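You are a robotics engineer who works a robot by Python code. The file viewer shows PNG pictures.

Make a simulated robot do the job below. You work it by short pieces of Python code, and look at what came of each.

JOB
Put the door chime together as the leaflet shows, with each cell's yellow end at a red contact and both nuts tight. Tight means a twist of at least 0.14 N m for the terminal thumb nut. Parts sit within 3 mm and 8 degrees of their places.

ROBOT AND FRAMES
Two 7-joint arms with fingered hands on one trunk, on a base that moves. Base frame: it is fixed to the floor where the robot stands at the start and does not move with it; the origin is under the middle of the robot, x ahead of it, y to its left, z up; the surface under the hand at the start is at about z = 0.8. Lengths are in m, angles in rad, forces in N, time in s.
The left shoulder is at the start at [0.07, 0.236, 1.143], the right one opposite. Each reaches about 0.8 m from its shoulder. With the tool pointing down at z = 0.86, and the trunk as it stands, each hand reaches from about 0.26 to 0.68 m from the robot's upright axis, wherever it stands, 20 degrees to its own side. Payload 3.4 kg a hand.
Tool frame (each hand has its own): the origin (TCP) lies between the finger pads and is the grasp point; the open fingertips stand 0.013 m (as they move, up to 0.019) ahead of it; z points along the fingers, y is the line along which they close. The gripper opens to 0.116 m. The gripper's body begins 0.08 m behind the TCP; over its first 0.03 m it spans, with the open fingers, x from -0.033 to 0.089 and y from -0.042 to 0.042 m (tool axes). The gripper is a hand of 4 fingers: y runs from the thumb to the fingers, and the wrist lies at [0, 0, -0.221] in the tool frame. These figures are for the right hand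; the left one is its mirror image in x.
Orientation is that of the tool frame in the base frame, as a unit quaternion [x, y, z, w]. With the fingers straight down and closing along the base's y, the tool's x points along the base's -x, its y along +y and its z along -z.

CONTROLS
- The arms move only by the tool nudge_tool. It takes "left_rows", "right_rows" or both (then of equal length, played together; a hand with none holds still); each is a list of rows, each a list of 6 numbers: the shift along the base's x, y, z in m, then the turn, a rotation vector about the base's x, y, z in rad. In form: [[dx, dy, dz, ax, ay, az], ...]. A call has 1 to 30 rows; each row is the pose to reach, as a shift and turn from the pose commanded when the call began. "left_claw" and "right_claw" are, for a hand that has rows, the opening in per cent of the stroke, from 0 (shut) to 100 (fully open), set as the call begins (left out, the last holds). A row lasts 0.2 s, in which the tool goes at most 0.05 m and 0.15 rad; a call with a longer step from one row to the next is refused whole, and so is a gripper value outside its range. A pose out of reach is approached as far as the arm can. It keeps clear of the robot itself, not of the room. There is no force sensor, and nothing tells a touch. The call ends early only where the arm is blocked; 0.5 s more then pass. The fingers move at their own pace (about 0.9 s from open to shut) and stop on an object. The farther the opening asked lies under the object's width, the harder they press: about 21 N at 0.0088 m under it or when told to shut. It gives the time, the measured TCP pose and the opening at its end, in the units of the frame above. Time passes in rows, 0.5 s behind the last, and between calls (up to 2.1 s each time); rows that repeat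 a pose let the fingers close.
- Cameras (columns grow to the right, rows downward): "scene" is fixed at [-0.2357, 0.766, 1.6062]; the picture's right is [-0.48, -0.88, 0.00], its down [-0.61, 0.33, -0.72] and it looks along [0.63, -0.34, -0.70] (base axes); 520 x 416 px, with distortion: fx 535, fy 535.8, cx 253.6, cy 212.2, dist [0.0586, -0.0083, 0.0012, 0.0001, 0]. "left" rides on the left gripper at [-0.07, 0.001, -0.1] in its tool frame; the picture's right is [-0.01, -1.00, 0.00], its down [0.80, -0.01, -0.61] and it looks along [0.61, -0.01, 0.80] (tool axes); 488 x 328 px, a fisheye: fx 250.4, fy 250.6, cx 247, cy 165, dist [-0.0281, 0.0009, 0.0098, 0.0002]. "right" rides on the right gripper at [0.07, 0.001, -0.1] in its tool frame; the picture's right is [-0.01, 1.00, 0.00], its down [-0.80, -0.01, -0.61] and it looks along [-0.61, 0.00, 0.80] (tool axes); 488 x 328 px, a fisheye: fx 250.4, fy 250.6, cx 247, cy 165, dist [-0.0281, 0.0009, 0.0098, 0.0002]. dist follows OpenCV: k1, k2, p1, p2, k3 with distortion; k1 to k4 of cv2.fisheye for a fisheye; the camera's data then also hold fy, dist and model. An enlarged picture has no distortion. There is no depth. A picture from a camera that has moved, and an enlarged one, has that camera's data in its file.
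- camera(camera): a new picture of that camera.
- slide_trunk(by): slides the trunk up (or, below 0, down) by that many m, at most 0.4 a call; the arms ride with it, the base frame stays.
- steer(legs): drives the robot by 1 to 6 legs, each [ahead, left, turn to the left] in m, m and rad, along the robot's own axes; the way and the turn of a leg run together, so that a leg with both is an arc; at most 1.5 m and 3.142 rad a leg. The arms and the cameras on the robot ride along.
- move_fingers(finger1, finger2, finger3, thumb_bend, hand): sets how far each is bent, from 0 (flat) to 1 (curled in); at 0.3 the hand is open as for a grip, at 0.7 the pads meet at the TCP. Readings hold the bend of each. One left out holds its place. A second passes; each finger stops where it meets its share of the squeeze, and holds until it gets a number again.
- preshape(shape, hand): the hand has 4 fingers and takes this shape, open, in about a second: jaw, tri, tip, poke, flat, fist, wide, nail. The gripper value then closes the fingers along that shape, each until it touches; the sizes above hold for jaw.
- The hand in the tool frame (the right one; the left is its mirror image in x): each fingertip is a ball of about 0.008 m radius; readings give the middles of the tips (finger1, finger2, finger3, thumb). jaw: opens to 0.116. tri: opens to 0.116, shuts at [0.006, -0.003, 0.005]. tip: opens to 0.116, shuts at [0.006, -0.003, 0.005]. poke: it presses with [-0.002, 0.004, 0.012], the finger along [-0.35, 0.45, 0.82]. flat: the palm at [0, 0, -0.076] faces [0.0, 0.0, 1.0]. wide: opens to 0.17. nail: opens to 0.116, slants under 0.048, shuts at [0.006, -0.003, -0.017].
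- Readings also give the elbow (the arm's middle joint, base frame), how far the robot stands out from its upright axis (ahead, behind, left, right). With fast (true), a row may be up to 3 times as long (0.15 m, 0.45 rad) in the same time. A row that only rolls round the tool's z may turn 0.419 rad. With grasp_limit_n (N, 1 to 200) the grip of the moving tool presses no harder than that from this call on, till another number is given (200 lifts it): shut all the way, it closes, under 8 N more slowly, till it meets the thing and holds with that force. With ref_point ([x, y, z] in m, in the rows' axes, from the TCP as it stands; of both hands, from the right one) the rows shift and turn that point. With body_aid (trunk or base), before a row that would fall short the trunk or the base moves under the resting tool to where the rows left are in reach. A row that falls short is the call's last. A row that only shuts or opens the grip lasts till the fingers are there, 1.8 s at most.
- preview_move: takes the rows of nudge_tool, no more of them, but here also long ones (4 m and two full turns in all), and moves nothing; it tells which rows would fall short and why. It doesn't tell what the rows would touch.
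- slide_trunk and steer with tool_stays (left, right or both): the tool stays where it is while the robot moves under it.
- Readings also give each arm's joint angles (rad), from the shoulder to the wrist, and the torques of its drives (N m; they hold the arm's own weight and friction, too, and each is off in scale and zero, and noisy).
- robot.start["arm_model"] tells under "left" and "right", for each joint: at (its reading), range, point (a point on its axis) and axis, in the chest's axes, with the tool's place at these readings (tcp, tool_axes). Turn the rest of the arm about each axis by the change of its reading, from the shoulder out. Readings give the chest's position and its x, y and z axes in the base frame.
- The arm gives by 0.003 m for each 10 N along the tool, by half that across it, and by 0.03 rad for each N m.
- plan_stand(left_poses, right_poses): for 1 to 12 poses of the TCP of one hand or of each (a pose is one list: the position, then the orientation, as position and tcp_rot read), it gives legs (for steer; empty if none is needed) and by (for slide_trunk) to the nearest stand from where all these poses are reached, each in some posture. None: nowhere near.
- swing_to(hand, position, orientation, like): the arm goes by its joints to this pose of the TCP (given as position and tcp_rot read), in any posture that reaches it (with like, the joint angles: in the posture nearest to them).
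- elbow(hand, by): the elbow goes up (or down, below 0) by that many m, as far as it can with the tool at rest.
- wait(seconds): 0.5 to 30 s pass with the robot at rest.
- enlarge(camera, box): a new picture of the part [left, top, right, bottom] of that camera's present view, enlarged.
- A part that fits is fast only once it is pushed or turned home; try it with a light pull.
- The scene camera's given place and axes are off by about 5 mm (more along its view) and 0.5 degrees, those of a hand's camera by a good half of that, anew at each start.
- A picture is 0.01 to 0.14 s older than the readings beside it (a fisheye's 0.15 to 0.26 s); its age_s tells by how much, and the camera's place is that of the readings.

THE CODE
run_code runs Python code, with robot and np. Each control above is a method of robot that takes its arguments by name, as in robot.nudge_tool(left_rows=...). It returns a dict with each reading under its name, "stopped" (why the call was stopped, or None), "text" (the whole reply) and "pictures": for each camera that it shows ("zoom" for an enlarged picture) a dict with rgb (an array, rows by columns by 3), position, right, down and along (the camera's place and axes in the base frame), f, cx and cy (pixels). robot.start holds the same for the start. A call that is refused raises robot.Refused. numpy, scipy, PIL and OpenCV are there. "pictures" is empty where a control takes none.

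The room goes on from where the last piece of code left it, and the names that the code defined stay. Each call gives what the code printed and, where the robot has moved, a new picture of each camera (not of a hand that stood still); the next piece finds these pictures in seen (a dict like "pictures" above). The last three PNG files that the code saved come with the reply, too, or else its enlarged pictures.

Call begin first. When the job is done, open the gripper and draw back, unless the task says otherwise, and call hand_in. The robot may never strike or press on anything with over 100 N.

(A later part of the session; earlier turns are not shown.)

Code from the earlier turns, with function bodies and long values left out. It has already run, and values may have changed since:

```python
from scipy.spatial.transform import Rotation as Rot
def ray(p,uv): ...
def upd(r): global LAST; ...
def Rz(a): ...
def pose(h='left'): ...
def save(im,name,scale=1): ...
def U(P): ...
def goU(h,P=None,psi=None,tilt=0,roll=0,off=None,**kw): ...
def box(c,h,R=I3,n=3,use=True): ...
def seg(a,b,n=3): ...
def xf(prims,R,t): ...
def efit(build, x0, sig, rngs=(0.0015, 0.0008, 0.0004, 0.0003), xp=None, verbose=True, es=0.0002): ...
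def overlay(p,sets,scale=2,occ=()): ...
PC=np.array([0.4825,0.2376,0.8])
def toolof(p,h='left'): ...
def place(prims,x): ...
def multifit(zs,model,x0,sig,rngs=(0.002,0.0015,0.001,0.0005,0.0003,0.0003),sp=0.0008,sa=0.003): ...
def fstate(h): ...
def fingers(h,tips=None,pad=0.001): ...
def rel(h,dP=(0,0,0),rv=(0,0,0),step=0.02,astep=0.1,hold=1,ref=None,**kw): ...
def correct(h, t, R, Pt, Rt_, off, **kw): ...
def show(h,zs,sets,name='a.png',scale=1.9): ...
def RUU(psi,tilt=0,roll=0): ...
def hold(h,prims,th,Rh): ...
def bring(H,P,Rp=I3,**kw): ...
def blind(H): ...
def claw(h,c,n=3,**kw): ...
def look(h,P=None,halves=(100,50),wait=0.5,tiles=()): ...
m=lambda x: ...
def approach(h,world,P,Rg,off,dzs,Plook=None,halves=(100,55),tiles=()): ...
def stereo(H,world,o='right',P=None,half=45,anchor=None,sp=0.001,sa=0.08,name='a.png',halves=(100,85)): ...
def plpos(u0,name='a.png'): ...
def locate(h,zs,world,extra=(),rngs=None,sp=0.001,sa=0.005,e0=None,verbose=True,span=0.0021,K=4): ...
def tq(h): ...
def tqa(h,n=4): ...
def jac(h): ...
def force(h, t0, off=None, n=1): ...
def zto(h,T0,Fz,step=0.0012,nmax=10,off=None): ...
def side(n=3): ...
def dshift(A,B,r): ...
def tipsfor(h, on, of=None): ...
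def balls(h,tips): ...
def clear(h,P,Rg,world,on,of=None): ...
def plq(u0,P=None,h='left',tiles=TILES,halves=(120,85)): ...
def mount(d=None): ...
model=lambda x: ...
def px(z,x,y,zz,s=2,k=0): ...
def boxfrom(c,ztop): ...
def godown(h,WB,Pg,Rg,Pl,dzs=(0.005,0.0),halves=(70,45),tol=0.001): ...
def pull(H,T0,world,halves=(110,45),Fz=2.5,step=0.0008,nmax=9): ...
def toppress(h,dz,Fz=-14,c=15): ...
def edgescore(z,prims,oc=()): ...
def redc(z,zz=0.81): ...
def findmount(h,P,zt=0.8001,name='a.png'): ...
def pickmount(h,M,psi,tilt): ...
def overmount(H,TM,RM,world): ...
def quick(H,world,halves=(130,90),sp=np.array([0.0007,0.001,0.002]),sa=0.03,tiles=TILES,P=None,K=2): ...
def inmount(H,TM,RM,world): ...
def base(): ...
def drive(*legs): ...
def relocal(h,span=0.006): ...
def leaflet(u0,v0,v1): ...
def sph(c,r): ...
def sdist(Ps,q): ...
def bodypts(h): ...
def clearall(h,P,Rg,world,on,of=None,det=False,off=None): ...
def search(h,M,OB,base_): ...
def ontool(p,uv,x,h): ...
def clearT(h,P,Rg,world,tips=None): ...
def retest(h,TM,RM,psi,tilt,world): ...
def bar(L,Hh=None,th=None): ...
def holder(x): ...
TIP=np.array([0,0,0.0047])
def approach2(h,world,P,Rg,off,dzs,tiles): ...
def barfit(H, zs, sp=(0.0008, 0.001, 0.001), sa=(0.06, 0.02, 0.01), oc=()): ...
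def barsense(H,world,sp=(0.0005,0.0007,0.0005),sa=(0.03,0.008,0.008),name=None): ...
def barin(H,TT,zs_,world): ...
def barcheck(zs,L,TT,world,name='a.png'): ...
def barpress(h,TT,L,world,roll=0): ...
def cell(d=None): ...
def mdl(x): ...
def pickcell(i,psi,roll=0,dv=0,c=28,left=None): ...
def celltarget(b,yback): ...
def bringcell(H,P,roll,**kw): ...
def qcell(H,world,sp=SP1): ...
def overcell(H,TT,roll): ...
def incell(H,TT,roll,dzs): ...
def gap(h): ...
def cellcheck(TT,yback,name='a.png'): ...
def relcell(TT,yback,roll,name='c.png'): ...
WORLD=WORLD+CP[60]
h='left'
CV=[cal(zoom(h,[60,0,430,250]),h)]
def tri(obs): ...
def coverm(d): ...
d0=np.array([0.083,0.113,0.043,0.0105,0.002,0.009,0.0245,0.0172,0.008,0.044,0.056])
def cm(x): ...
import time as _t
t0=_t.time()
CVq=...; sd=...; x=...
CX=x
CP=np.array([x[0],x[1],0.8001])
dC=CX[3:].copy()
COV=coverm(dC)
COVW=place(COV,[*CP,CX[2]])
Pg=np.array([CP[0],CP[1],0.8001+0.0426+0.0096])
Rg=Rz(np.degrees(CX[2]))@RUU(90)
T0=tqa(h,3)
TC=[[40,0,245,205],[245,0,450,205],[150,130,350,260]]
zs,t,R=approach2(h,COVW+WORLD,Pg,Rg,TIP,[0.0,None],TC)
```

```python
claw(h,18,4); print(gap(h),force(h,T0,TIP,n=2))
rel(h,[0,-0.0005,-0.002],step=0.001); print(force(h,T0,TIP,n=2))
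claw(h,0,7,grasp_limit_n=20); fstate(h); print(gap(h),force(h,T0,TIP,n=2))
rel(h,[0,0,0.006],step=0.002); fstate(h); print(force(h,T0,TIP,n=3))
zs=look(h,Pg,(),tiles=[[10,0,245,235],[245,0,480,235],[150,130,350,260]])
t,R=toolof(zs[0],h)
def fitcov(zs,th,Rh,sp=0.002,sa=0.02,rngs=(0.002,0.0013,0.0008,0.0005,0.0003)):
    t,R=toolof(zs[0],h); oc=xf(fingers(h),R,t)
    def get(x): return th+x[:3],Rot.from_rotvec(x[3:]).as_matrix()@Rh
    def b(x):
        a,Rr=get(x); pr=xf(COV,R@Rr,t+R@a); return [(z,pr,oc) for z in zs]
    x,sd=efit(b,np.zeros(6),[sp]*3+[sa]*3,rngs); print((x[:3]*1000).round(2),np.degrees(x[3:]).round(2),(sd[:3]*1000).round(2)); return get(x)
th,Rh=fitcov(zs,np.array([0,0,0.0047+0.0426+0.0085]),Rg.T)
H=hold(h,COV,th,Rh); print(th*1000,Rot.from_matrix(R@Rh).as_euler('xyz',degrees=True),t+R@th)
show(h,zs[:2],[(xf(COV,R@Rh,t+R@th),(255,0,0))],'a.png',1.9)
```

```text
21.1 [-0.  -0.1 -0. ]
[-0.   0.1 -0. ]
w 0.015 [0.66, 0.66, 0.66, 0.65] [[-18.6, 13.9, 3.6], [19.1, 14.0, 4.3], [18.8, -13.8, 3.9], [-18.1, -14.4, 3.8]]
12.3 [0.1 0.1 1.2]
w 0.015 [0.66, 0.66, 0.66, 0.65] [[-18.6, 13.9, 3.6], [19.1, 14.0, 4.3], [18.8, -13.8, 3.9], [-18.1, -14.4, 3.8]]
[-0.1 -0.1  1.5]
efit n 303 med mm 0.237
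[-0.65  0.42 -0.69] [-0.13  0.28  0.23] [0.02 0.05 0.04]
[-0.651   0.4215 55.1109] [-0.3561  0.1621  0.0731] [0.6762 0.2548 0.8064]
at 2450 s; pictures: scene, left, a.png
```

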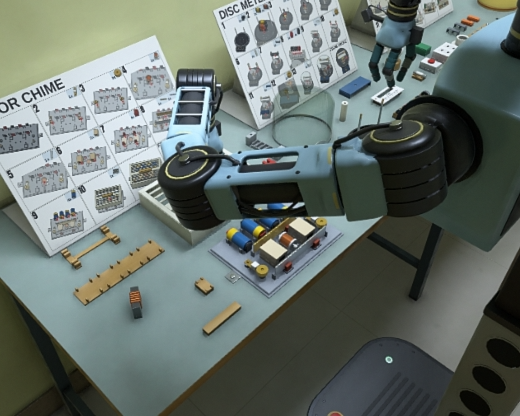

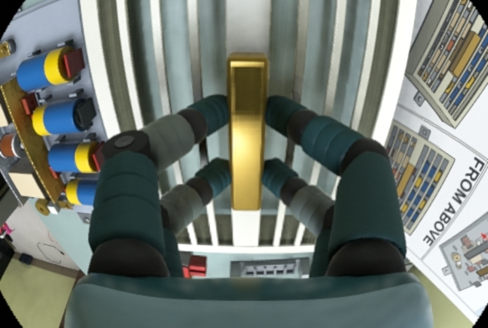

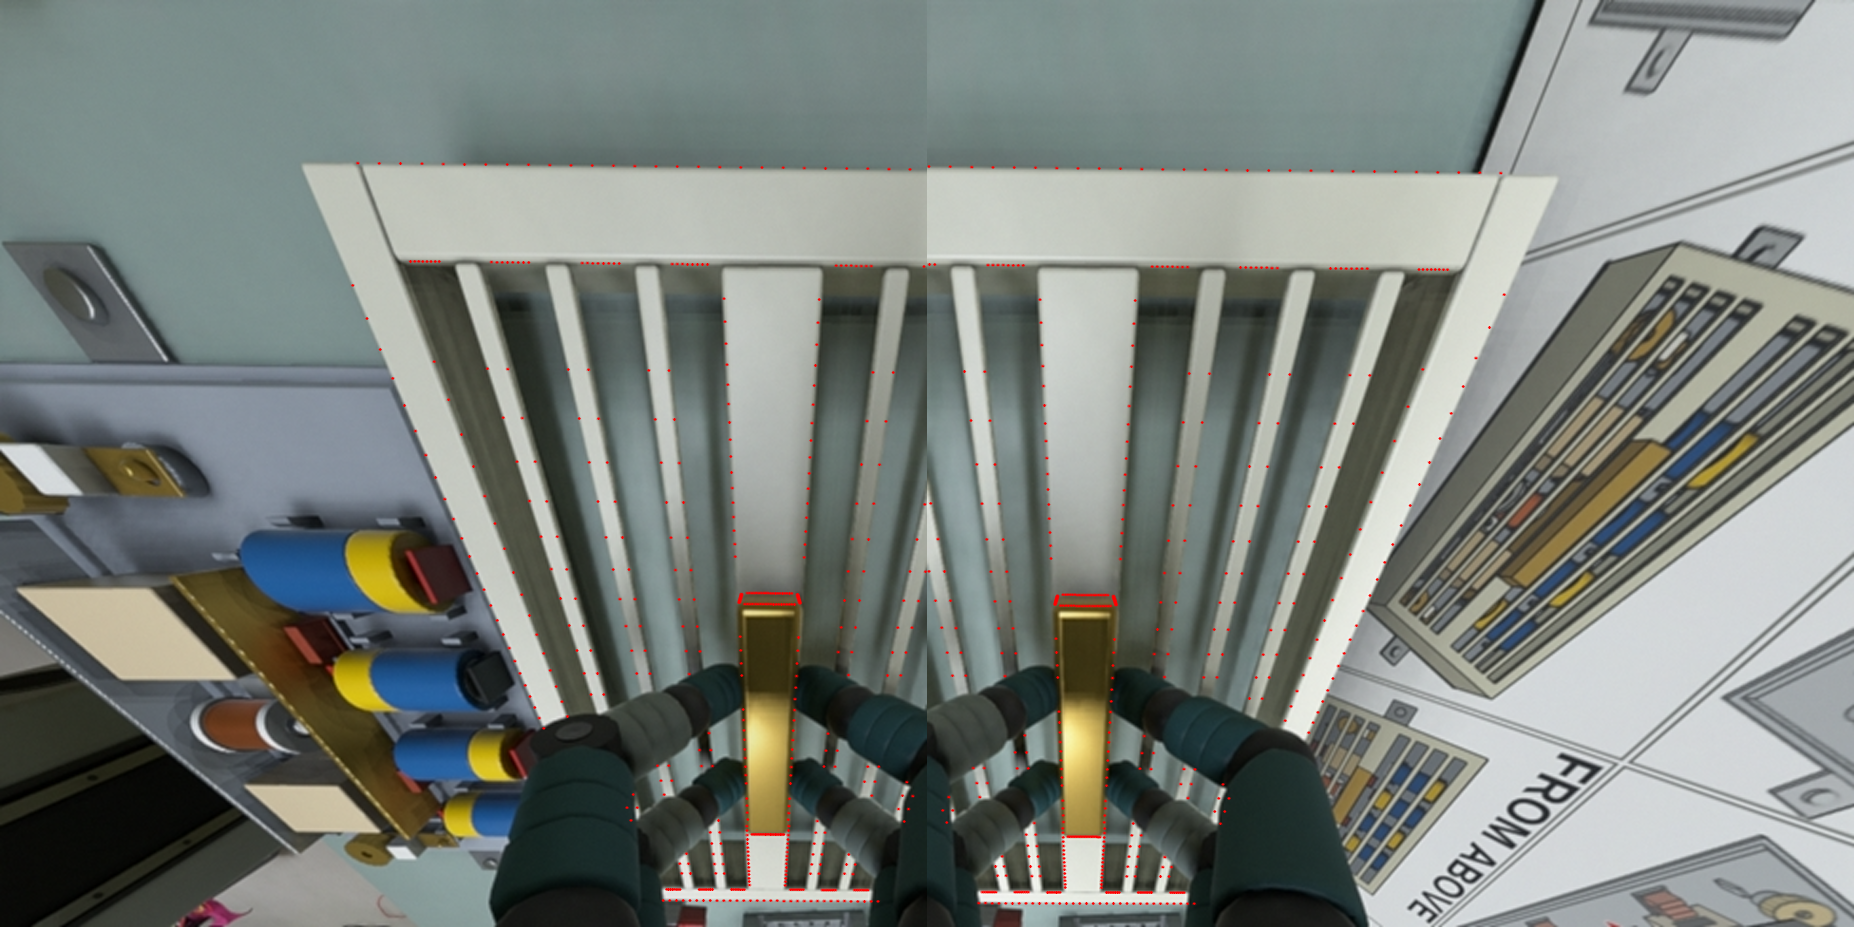

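```python
rel(h,[-0.003,0,0.030],step=0.006); print(gap(h))
rel(h,[-0.005,0,0.050],step=0.010); print(gap(h))
blind(H); P0=H.t+H.R@H.th; print(P0)
bring(H,[0.52,0.254,0.885],step=0.015); print(gap(h))
blind(H); bring(H,[PC[0],PC[1],0.872],step=0.01); fstate(h)
TV=[[10,0,245,235],[245,0,480,235],[150,130,350,260]]
zs=look(h,PC,(),tiles=TV); H.th,H.Rh=fitcov(zs,H.th,H.Rh,sp=0.001,sa=0.01)
zs,t,R=locate(h,zs,WORLD,extra=xf(COV,H.Rh,H.th),K=3); H.t,H.R=t,R
print((t+R@H.th-PC)*1000,Rot.from_matrix(R@H.Rh).as_euler('xyz',degrees=True))
show(h,zs[:2],[(xf(COV,R@H.Rh,t+R@H.th),(255,0,0)),(WORLD,(0,255,0))],'a.png',1.9)
```

```text
12.3
12.3
[0.6688 0.255  0.8865]
  move mm [-148.85   -0.95   -1.49] deg [ 0.47  0.   -0.11]
12.3
  move mm [-37.   -18.27 -13.2 ] deg [-0.02 -0.5   0.46]
w 0.0145 [0.66, 0.66, 0.66, 0.65] [[-18.6, 13.9, 3.6], [19.1, 14.0, 4.3], [18.8, -13.8, 3.9], [-18.1, -14.4, 3.8]]
efit n 310 med mm 0.309
[0.03 0.05 0.11] [0.12 0.02 0.17] [0.02 0.04 0.04]
  cam shift mm [-0.5  0.2 -0.7] deg [ 0.04 -0.09 -0.12] sd [0.22 0.18 0.09] score/pt 6.82 n 1202
[-1.276  -1.9128 72.4228] [ 0.1371 -0.1567 -0.1988]
at 2457 s; pictures: scene, left, a.png
```

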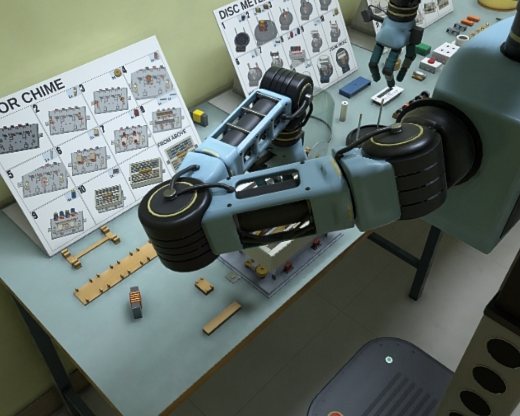

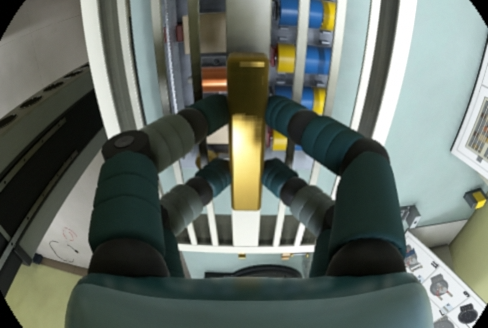

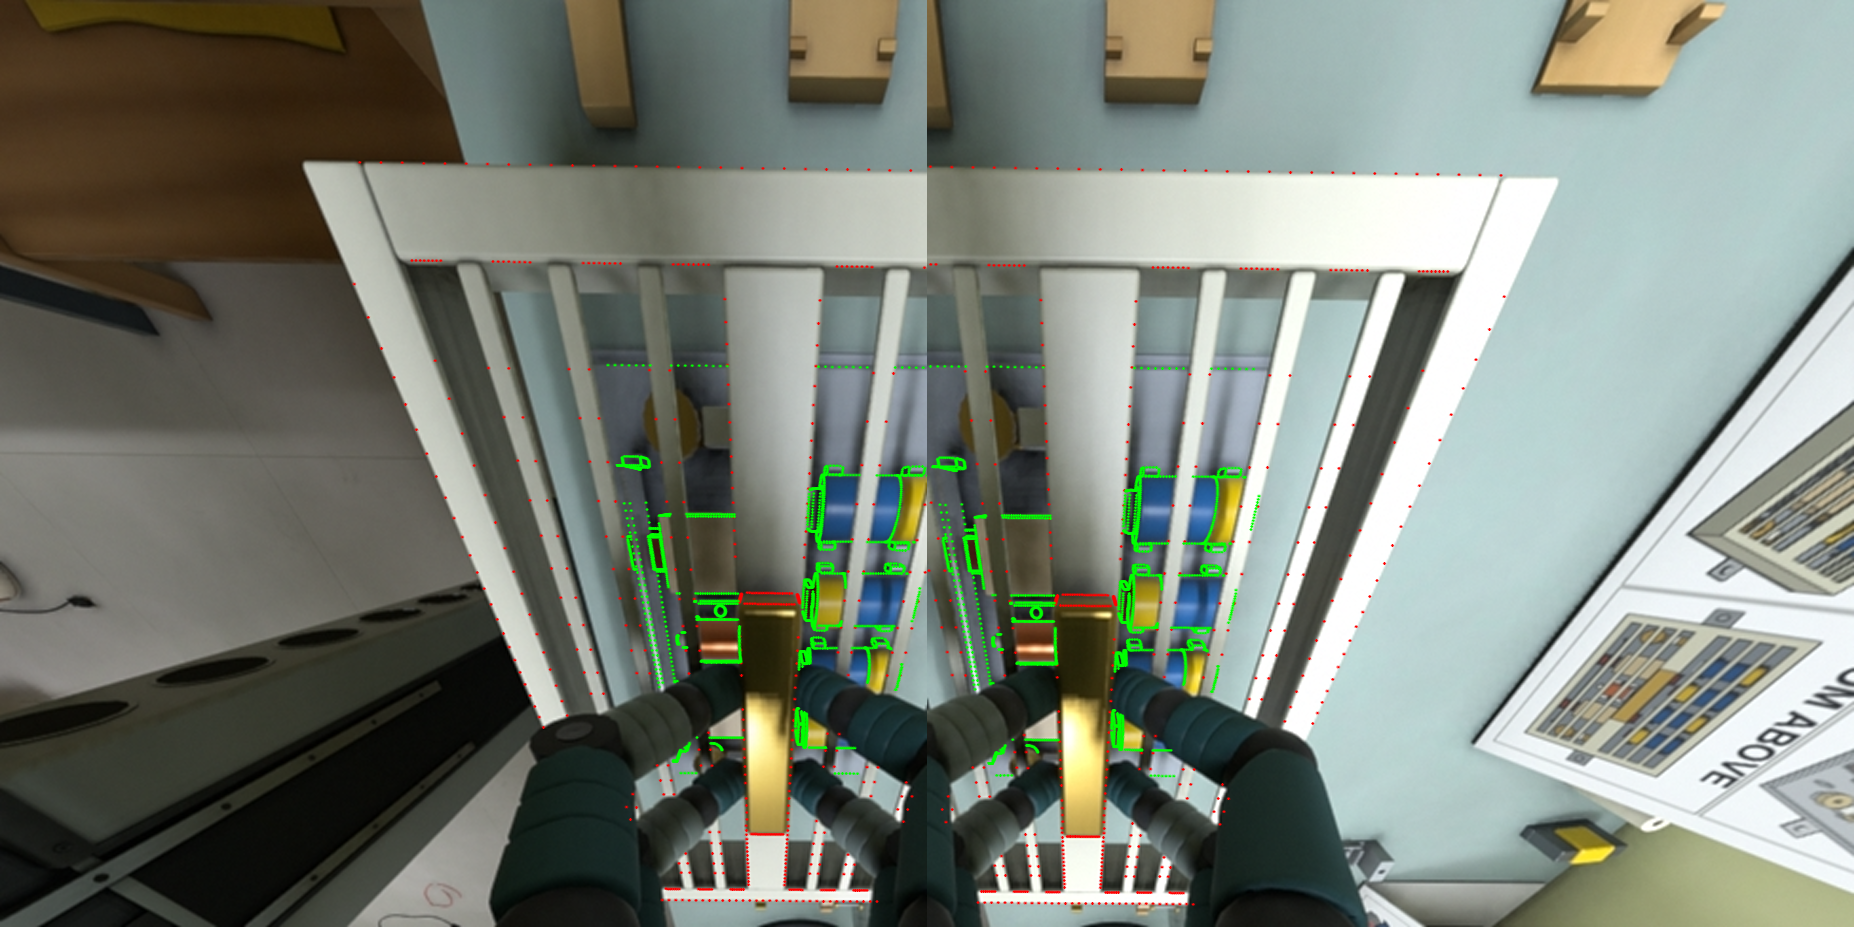

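```python
Pc=t+R@H.th; Rc=R@H.Rh
def inplane(z,x,y,s=1.9,k=0):
    d=ray(z,((x+0.5)/s-0.5-488*k,(y+0.5)/s-0.5)).squeeze(); o=Rc.T@(np.array(z['position'])-Pc); d=Rc.T@d; return ((o-d*o[2]/d[2])*1000).round(1)
print(inplane(zs[0],502,293),inplane(zs[0],700,295),inplane(zs[0],542,450),inplane(zs[1],1352,299,k=1),inplane(zs[1],1240,297,k=1),inplane(zs[1],1277,690,k=1))
TV=[[90,0,270,180],[230,0,410,180],[150,130,350,260]]
def csense(v=False):
    zs=look(h,PC,(),tiles=TV)
    import io,contextlib
    with contextlib.redirect_stdout(io.StringIO()):
        H.th,H.Rh=fitcov(zs,H.th,H.Rh,sp=0.0005,sa=0.006,rngs=(0.001,0.0006,0.0004,0.0003))
    zs,t,R=locate(h,zs,WORLD,extra=xf(COV,H.Rh,H.th),K=2,verbose=v); H.t,H.R,H.zs=t,R,zs; H.P=t+R@H.th; H.Rp=R@H.Rh
    print('cover',((H.P-PC)*1000).round(2),Rot.from_matrix(H.Rp).as_euler('xyz',degrees=True).round(2),'th',(H.th*1000).round(2))
T0=tqa(h,3)
for zz in (0.855,0.842,0.832):
    bring(H,[PC[0],PC[1],zz],step=0.004); csense(); print(force(h,T0,TIP,n=2))
show(h,H.zs[:2],[(xf(COV,H.Rp,H.P),(255,0,0)),(WORLD,(0,255,0))],'a.png',1.9)
```

```text
[-74.3 110.7   0. ] [-19.8 110.8   0. ] [-75.3  78.2   0. ] [ 72.8 111.1   0. ] [ 41.9 111.2   0. ] [90.7 -4.4  0. ]
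  move mm [  1.28   1.91 -17.42] deg [-0.14  0.16  0.2 ]
cover [ 0.22  0.06 54.58] [ 0.4  -0.34 -0.06] th [-0.39  0.32 55.12]
[-0.1 -0.2  0.1]
  move mm [ -0.22  -0.06 -12.58] deg [-0.4   0.34  0.06]
cover [ 1.45 -1.25 41.79] [-0.69  0.06  0.29] th [-0.41  0.28 55.13]
[-0.2 -0.1  0.7]
  move mm [-1.45  1.25 -9.79] deg [ 0.69 -0.06 -0.3 ]
cover [-1.26  0.18 32.52] [ 0.05  0.11 -0.1 ] th [-0.39  0.31 55.13]
[-0.2 -0.1  0.6]
at 2467 s; pictures: scene, left, a.png
```

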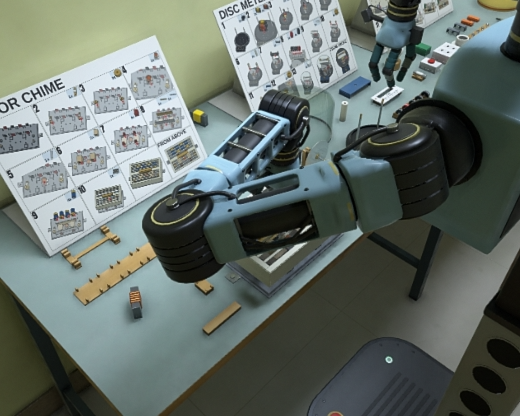

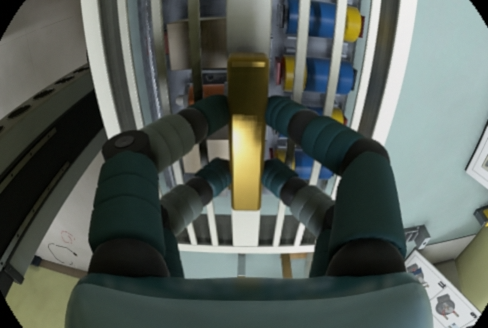

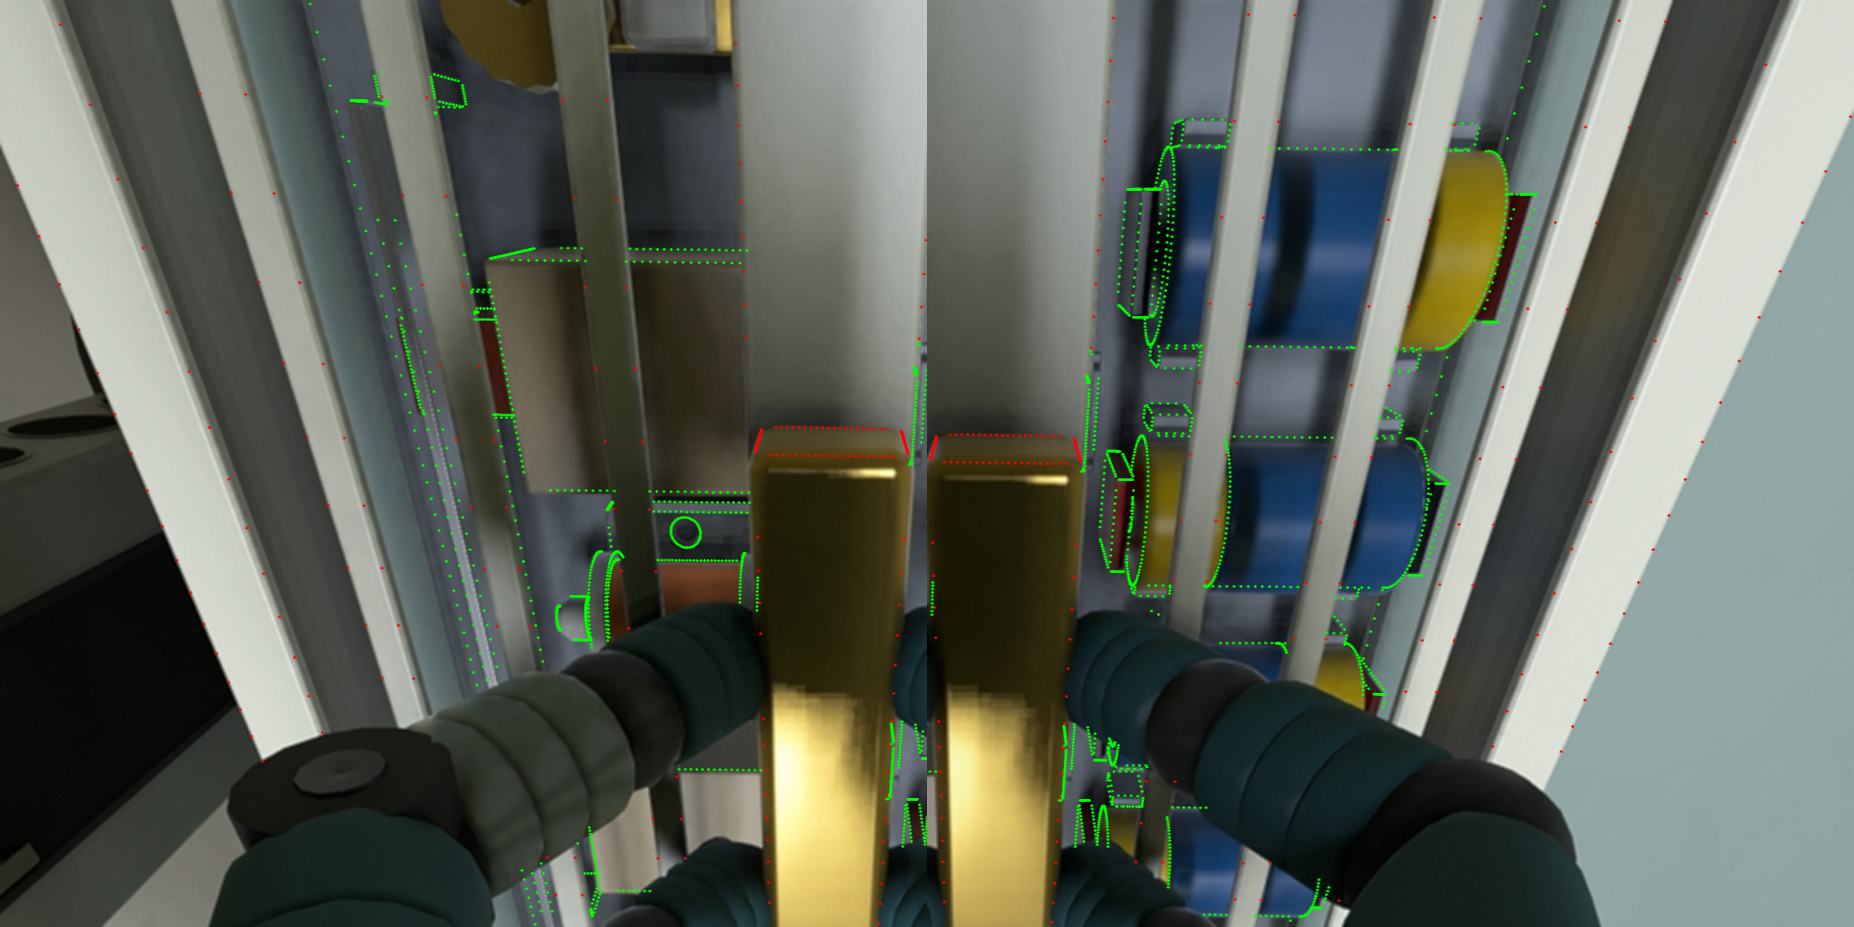

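```python
def cbring(zz,g=0.6,step=0.003):
    P=H.P.copy(); P[:2]+=g*(PC[:2]-P[:2]); P[2]=zz
    Rp=Rot.from_rotvec((1-g)*Rot.from_matrix(H.Rp).as_rotvec()).as_matrix(); bring(H,P,Rp,step=step); csense(); F=force(h,T0,TIP,n=2); print(F); return F
for zz in (0.824,0.816,0.810):
    F=cbring(zz)
    if np.linalg.norm(F)>2.5: break
zs=look(h,PC,(),tiles=[[10,0,245,235],[245,0,480,235]]); zs,t,R=locate(h,zs,WORLD,extra=xf(COV,H.Rh,H.th),K=2)
show(h,zs,[(xf(COV,R@H.Rh,t+R@H.th),(255,0,0)),(WORLD,(0,255,0))],'a.png',1.9)
```

```text
move mm [ 0.75 -0.11 -8.52] deg [-0.03 -0.07  0.06]
cover [-0.08  0.26 23.84] [ 0.08  0.08 -0.16] th [-0.41  0.36 55.1 ]
[-0.3  0.   1.1]
  move mm [ 0.05 -0.16 -7.84] deg [-0.05 -0.05  0.1 ]
cover [-0.32  0.31 15.11] [ 0.15  0.29 -0.41] th [-0.38  0.58 55.08]
[-0.3 -0.1  0.9]
  move mm [ 0.19 -0.19 -5.11] deg [-0.09 -0.18  0.24]
cover [ 0.04  1.18 10.  ] [-0.03  0.31 -0.34] th [-0.38  0.58 55.09]
[-0.4 -0.2  1.2]
  cam shift mm [ 0.1 -0.7 -0.2] deg [-0.15 -0.21  0.09] sd [0.08 0.06 0.07] score/pt 6.55 n 840
at 2475 s; pictures: scene, left, a.png
```

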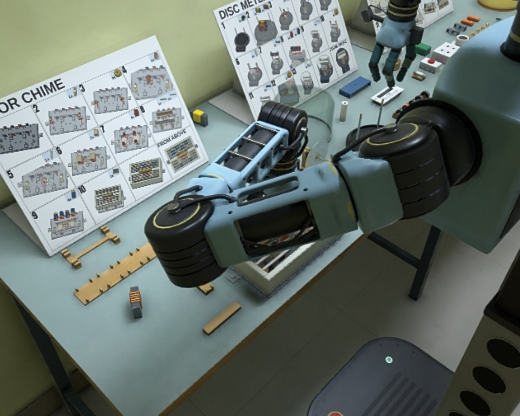

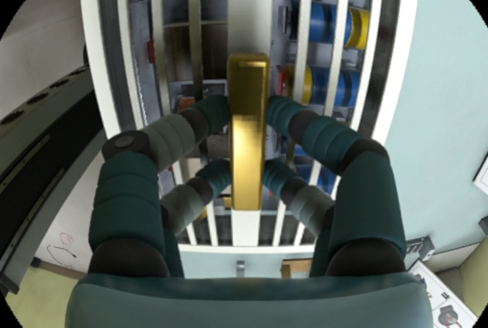

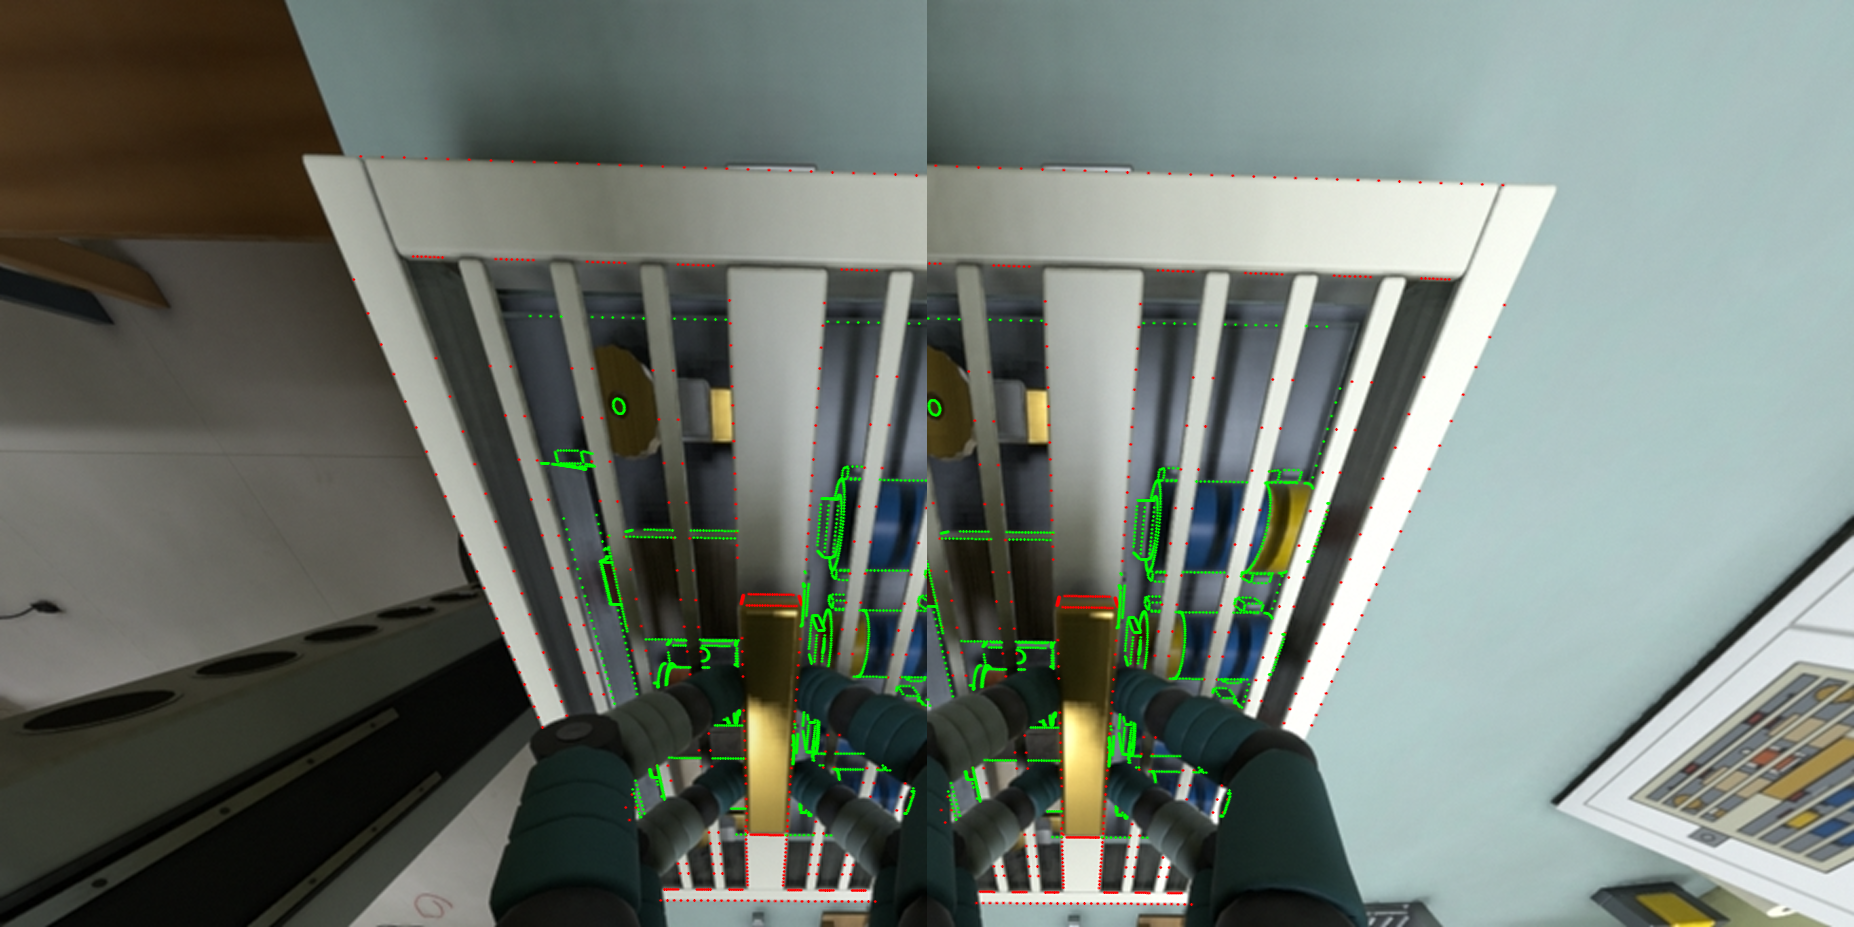

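```python
T0=tqa(h,4)
F=cbring(0.8075,g=0.7,step=0.002)
zto(h,T0,-4,step=0.0015,nmax=7,off=TIP); csense(); fstate(h)
```

```text
move mm [-0.03 -0.82 -2.5 ] deg [ 0.02 -0.22  0.24]
cover [-0.03 -0.4   7.65] [ 0.28 -0.1   0.19] th [-0.37  0.45 55.12]
[-0.  -0.  -0.4]
   -1.5 [ 0.4 -0.4 -1.4] [483.8 235.9 861.1]
   -3.0 [ 0.1 -0.4 -1.3] [482.7 238.9 860.1]
   -4.5 [ 0.5  0.  -0.8] [483.8 236.3 859.4]
   -6.0 [ 0.1 -0.9 -1.9] [483.4 236.4 858.9]
   -7.5 [-0.6 -1.6 -4.6] [483.2 236.6 858.5]
cover [-0.48  0.09  2.87] [-0.06 -0.07  0.11] th [-0.32  0.54 54.85]
w 0.0144 [0.66, 0.66, 0.66, 0.65] [[-18.6, 13.9, 3.6], [19.1, 14.0, 4.3], [18.8, -13.8, 3.9], [-18.1, -14.4, 3.8]]
at 2482 s; pictures: scene, left, 4444_zoom.png, 4445_zoom.png, 4446_zoom.png
```

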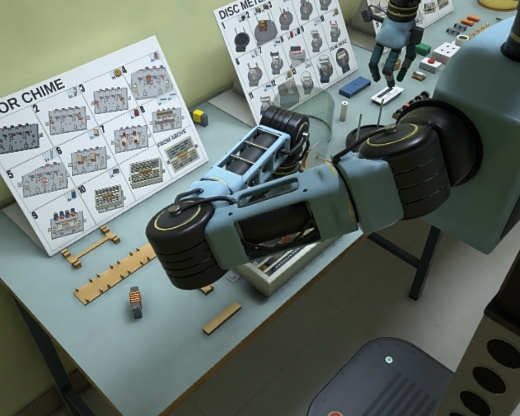

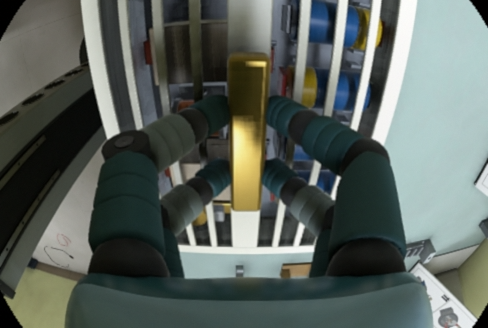

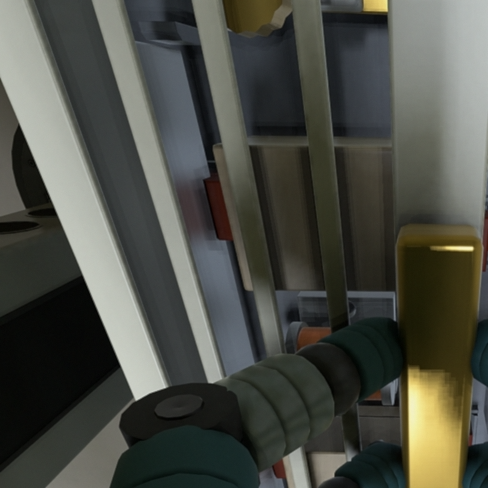

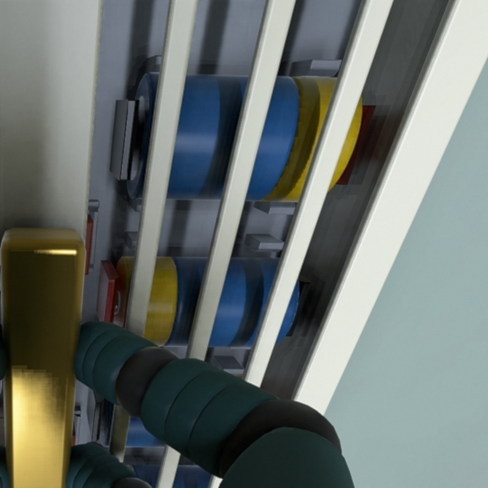

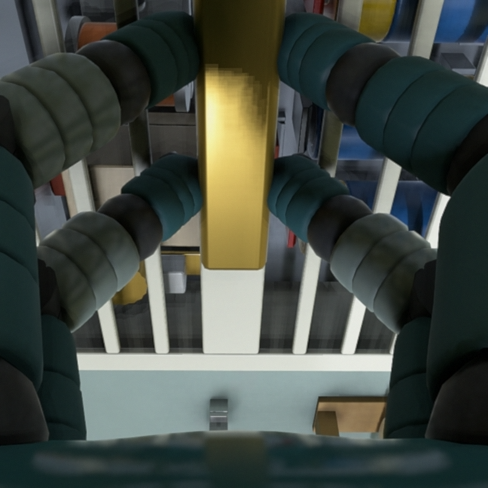

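```python
zto(h,T0,-16,step=0.0015,nmax=7,off=TIP); csense(); fstate(h)
```

```text
-1.5 [ 1.  -3.9 -9.5] [481.6 236.4 857.1]
   -3.0 [  1.3  -4.3 -14.5] [481.6 236.4 856.9]
   -4.5 [  1.4  -5.  -17.8] [481.5 235.8 857.5]
cover [-0.56  0.15  2.73] [0.18 0.08 0.06] th [-0.44  0.77 54.1 ]
w 0.0153 [0.66, 0.66, 0.67, 0.65] [[-18.6, 13.9, 3.6], [19.1, 14.0, 4.3], [19.6, -13.9, 3.9], [-18.1, -14.4, 3.8]]
at 2484 s; pictures: scene, 4452_zoom.png, 4453_zoom.png, 4454_zoom.png
```

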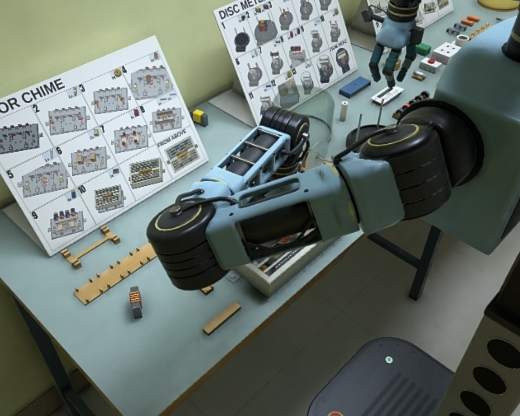

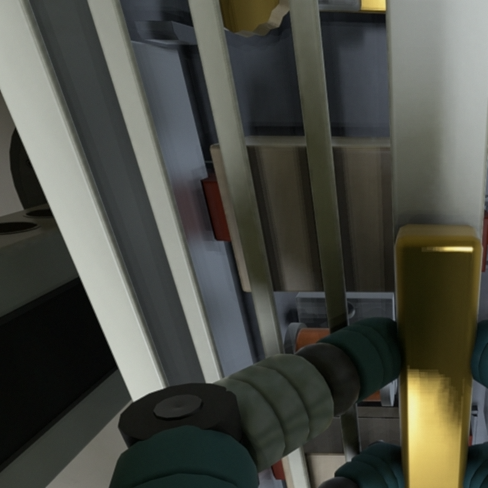

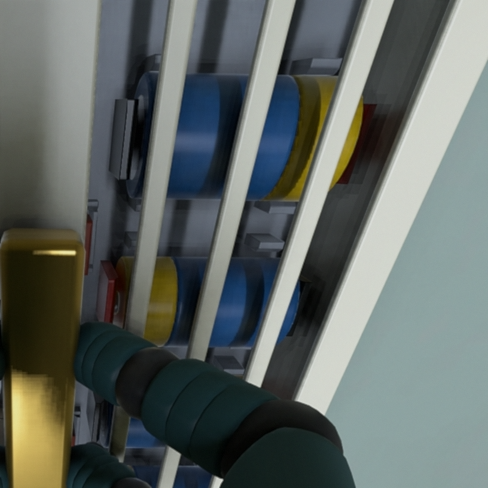

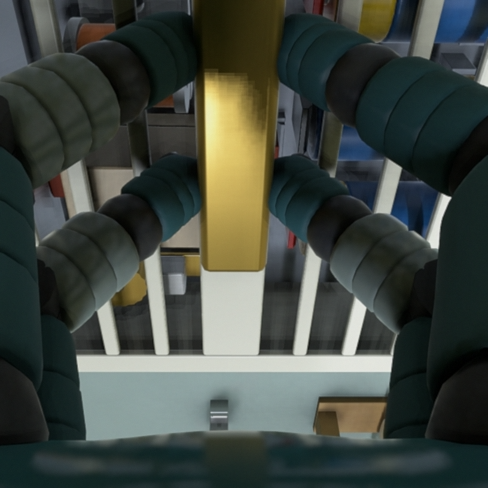

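```python
F=force(h,T0,TIP,n=2); tot=0
while F[2]<-2.5 and tot<0.012:
    s=min(0.0025,max(0.0008,-F[2]/4500)); rel(h,[0,0,s],step=0.0015); tot+=s; F=force(h,T0,TIP,n=2); print(round(tot*1000,1),F)
up=0
for i in range(6):
    rel(h,[0,0,0.0007],step=0.0007); up+=0.0007; F=force(h,T0,TIP,n=3); print('pull',round(up*1000,1),F,(U(pose(h)[0])*1000).round(1))
    if F[2]>2.3: break
csense()
```

```text
2.5 [  1.1  -3.8 -11.2]
5.0 [ 0.8 -3.2 -5.8]
6.3 [ 0.6 -2.5 -0.9]
pull 0.7 [ 0.6 -2.2 -0.3] [483.2 237.5 858.9]
pull 1.4 [ 0.7 -2.2  2.3] [483.2 237.5 859.1]
pull 2.1 [-0.9 -0.2  6. ] [483.1 237.5 859.2]
cover [-0.69  0.26  2.77] [ 0.13  0.15 -0.11] th [-0.3   0.69 55.12]
at 2497 s; pictures: scene, 4480_zoom.png, 4481_zoom.png, 4482_zoom.png
```

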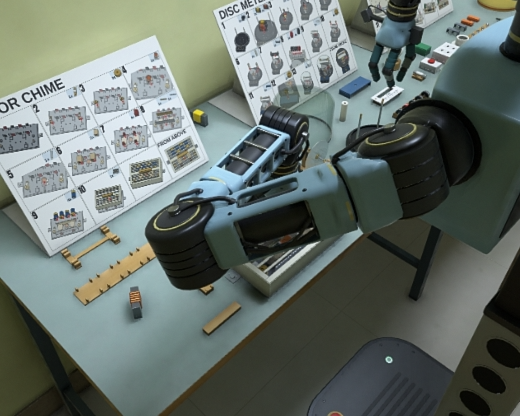

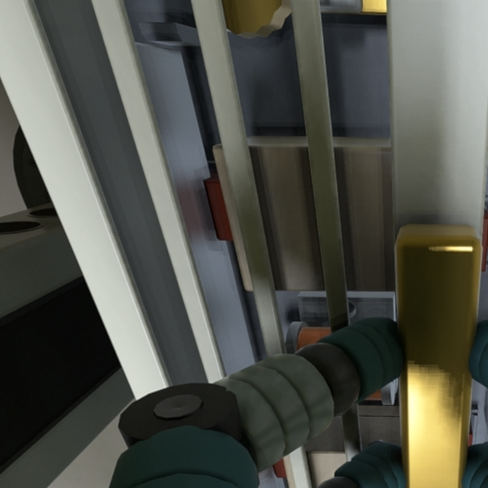

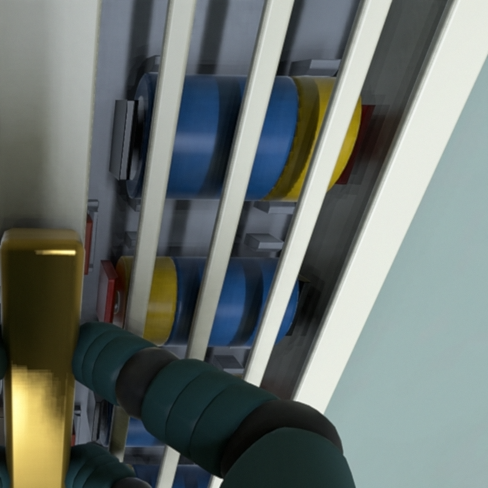

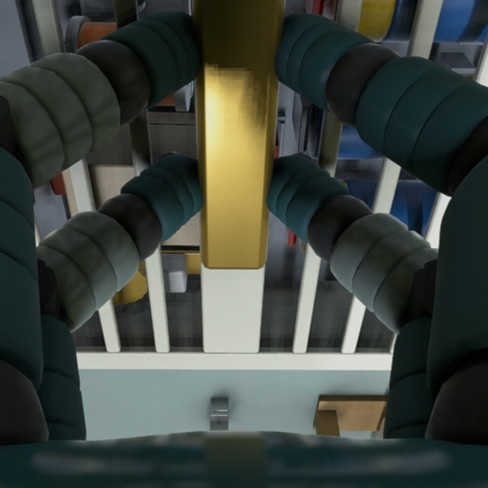

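```python
zto(h,T0,-9,step=0.002,nmax=6,off=TIP)
zto(h,T0,-3,step=0.0012,nmax=5,off=TIP)
claw(h,24,5); fstate(h); print(gap(h),force(h,T0,TIP,n=2))
```

```text
-2.0 [ 0.3 -2.1  0.8] [483.1 237.5 859. ]
   -4.0 [-0.4 -2.  -5.4] [483.1 237.5 858.8]
   -6.0 [  0.4  -3.6 -10.3] [483.  237.5 858.6]
   1.2 [-0.3 -4.6 -7.6] [483.  237.5 858.6]
   2.4 [ 1.3 -3.7 -6.4] [483.1 237.4 858.7]
   3.6 [ 2.2 -4.7 -3.3] [483.1 237.4 858.9]
   4.8 [ 0.9 -3.  -0.1] [483.2 237.5 859. ]
w 0.0277 [0.6, 0.61, 0.6, 0.61] [[-19.2, 22.4, 4.7], [18.7, 21.2, 4.3], [18.6, -22.8, 4.9], [-19.0, -22.1, 5.7]]
28.5 [-0.4  0.3 -5.4]
at 2503 s; pictures: scene, left
```

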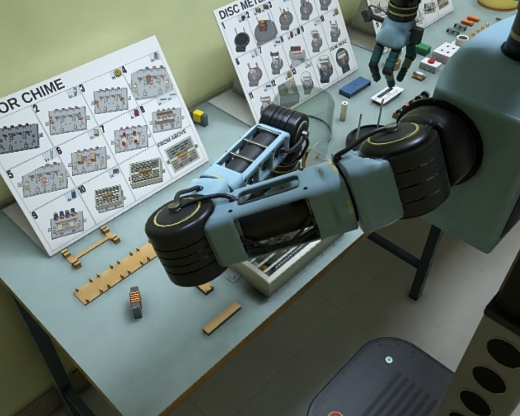

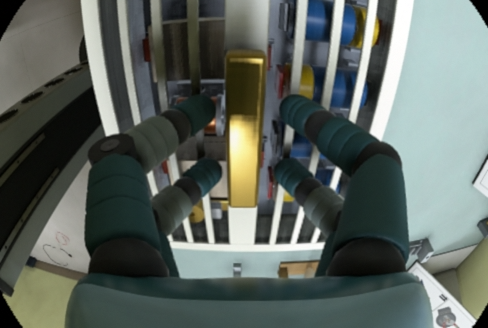

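```python
rel(h,[0,0,0.012],step=0.003); print(force(h,T0,TIP,n=2))
rel(h,[0,0,0.05],step=0.012); claw(h,100,4)
goU(h,[PC[0],PC[1]-0.03,0.96],90,-15,off=TIP)
FV=[]
upd(robot.wait(seconds=0.5)); FV+=look(h,PC+[0,0,0.03],(120,),wait=0)
goU(h,[PC[0]+0.04,PC[1],0.96],180,-15,off=TIP)
FV+=look(h,PC+[0,0,0.03],(120,))
goU(h,[PC[0]-0.02,PC[1],0.96],90,0,off=TIP)
goU(h,[PC[0]-0.04,PC[1],0.96],0,-15,off=TIP)
FV+=look(h,PC+[0,0,0.03],(120,))
for z,n in zip(FV,'abc'): save(z['rgb'],n+'.png',2)
```

```text
[ 0.  -0.2 -1.7]
  go err mm [14.2  3.9  0.6] deg [-9.6  5.3 57.5]
at 2520 s; pictures: scene, left, a.png, b.png, c.png
```

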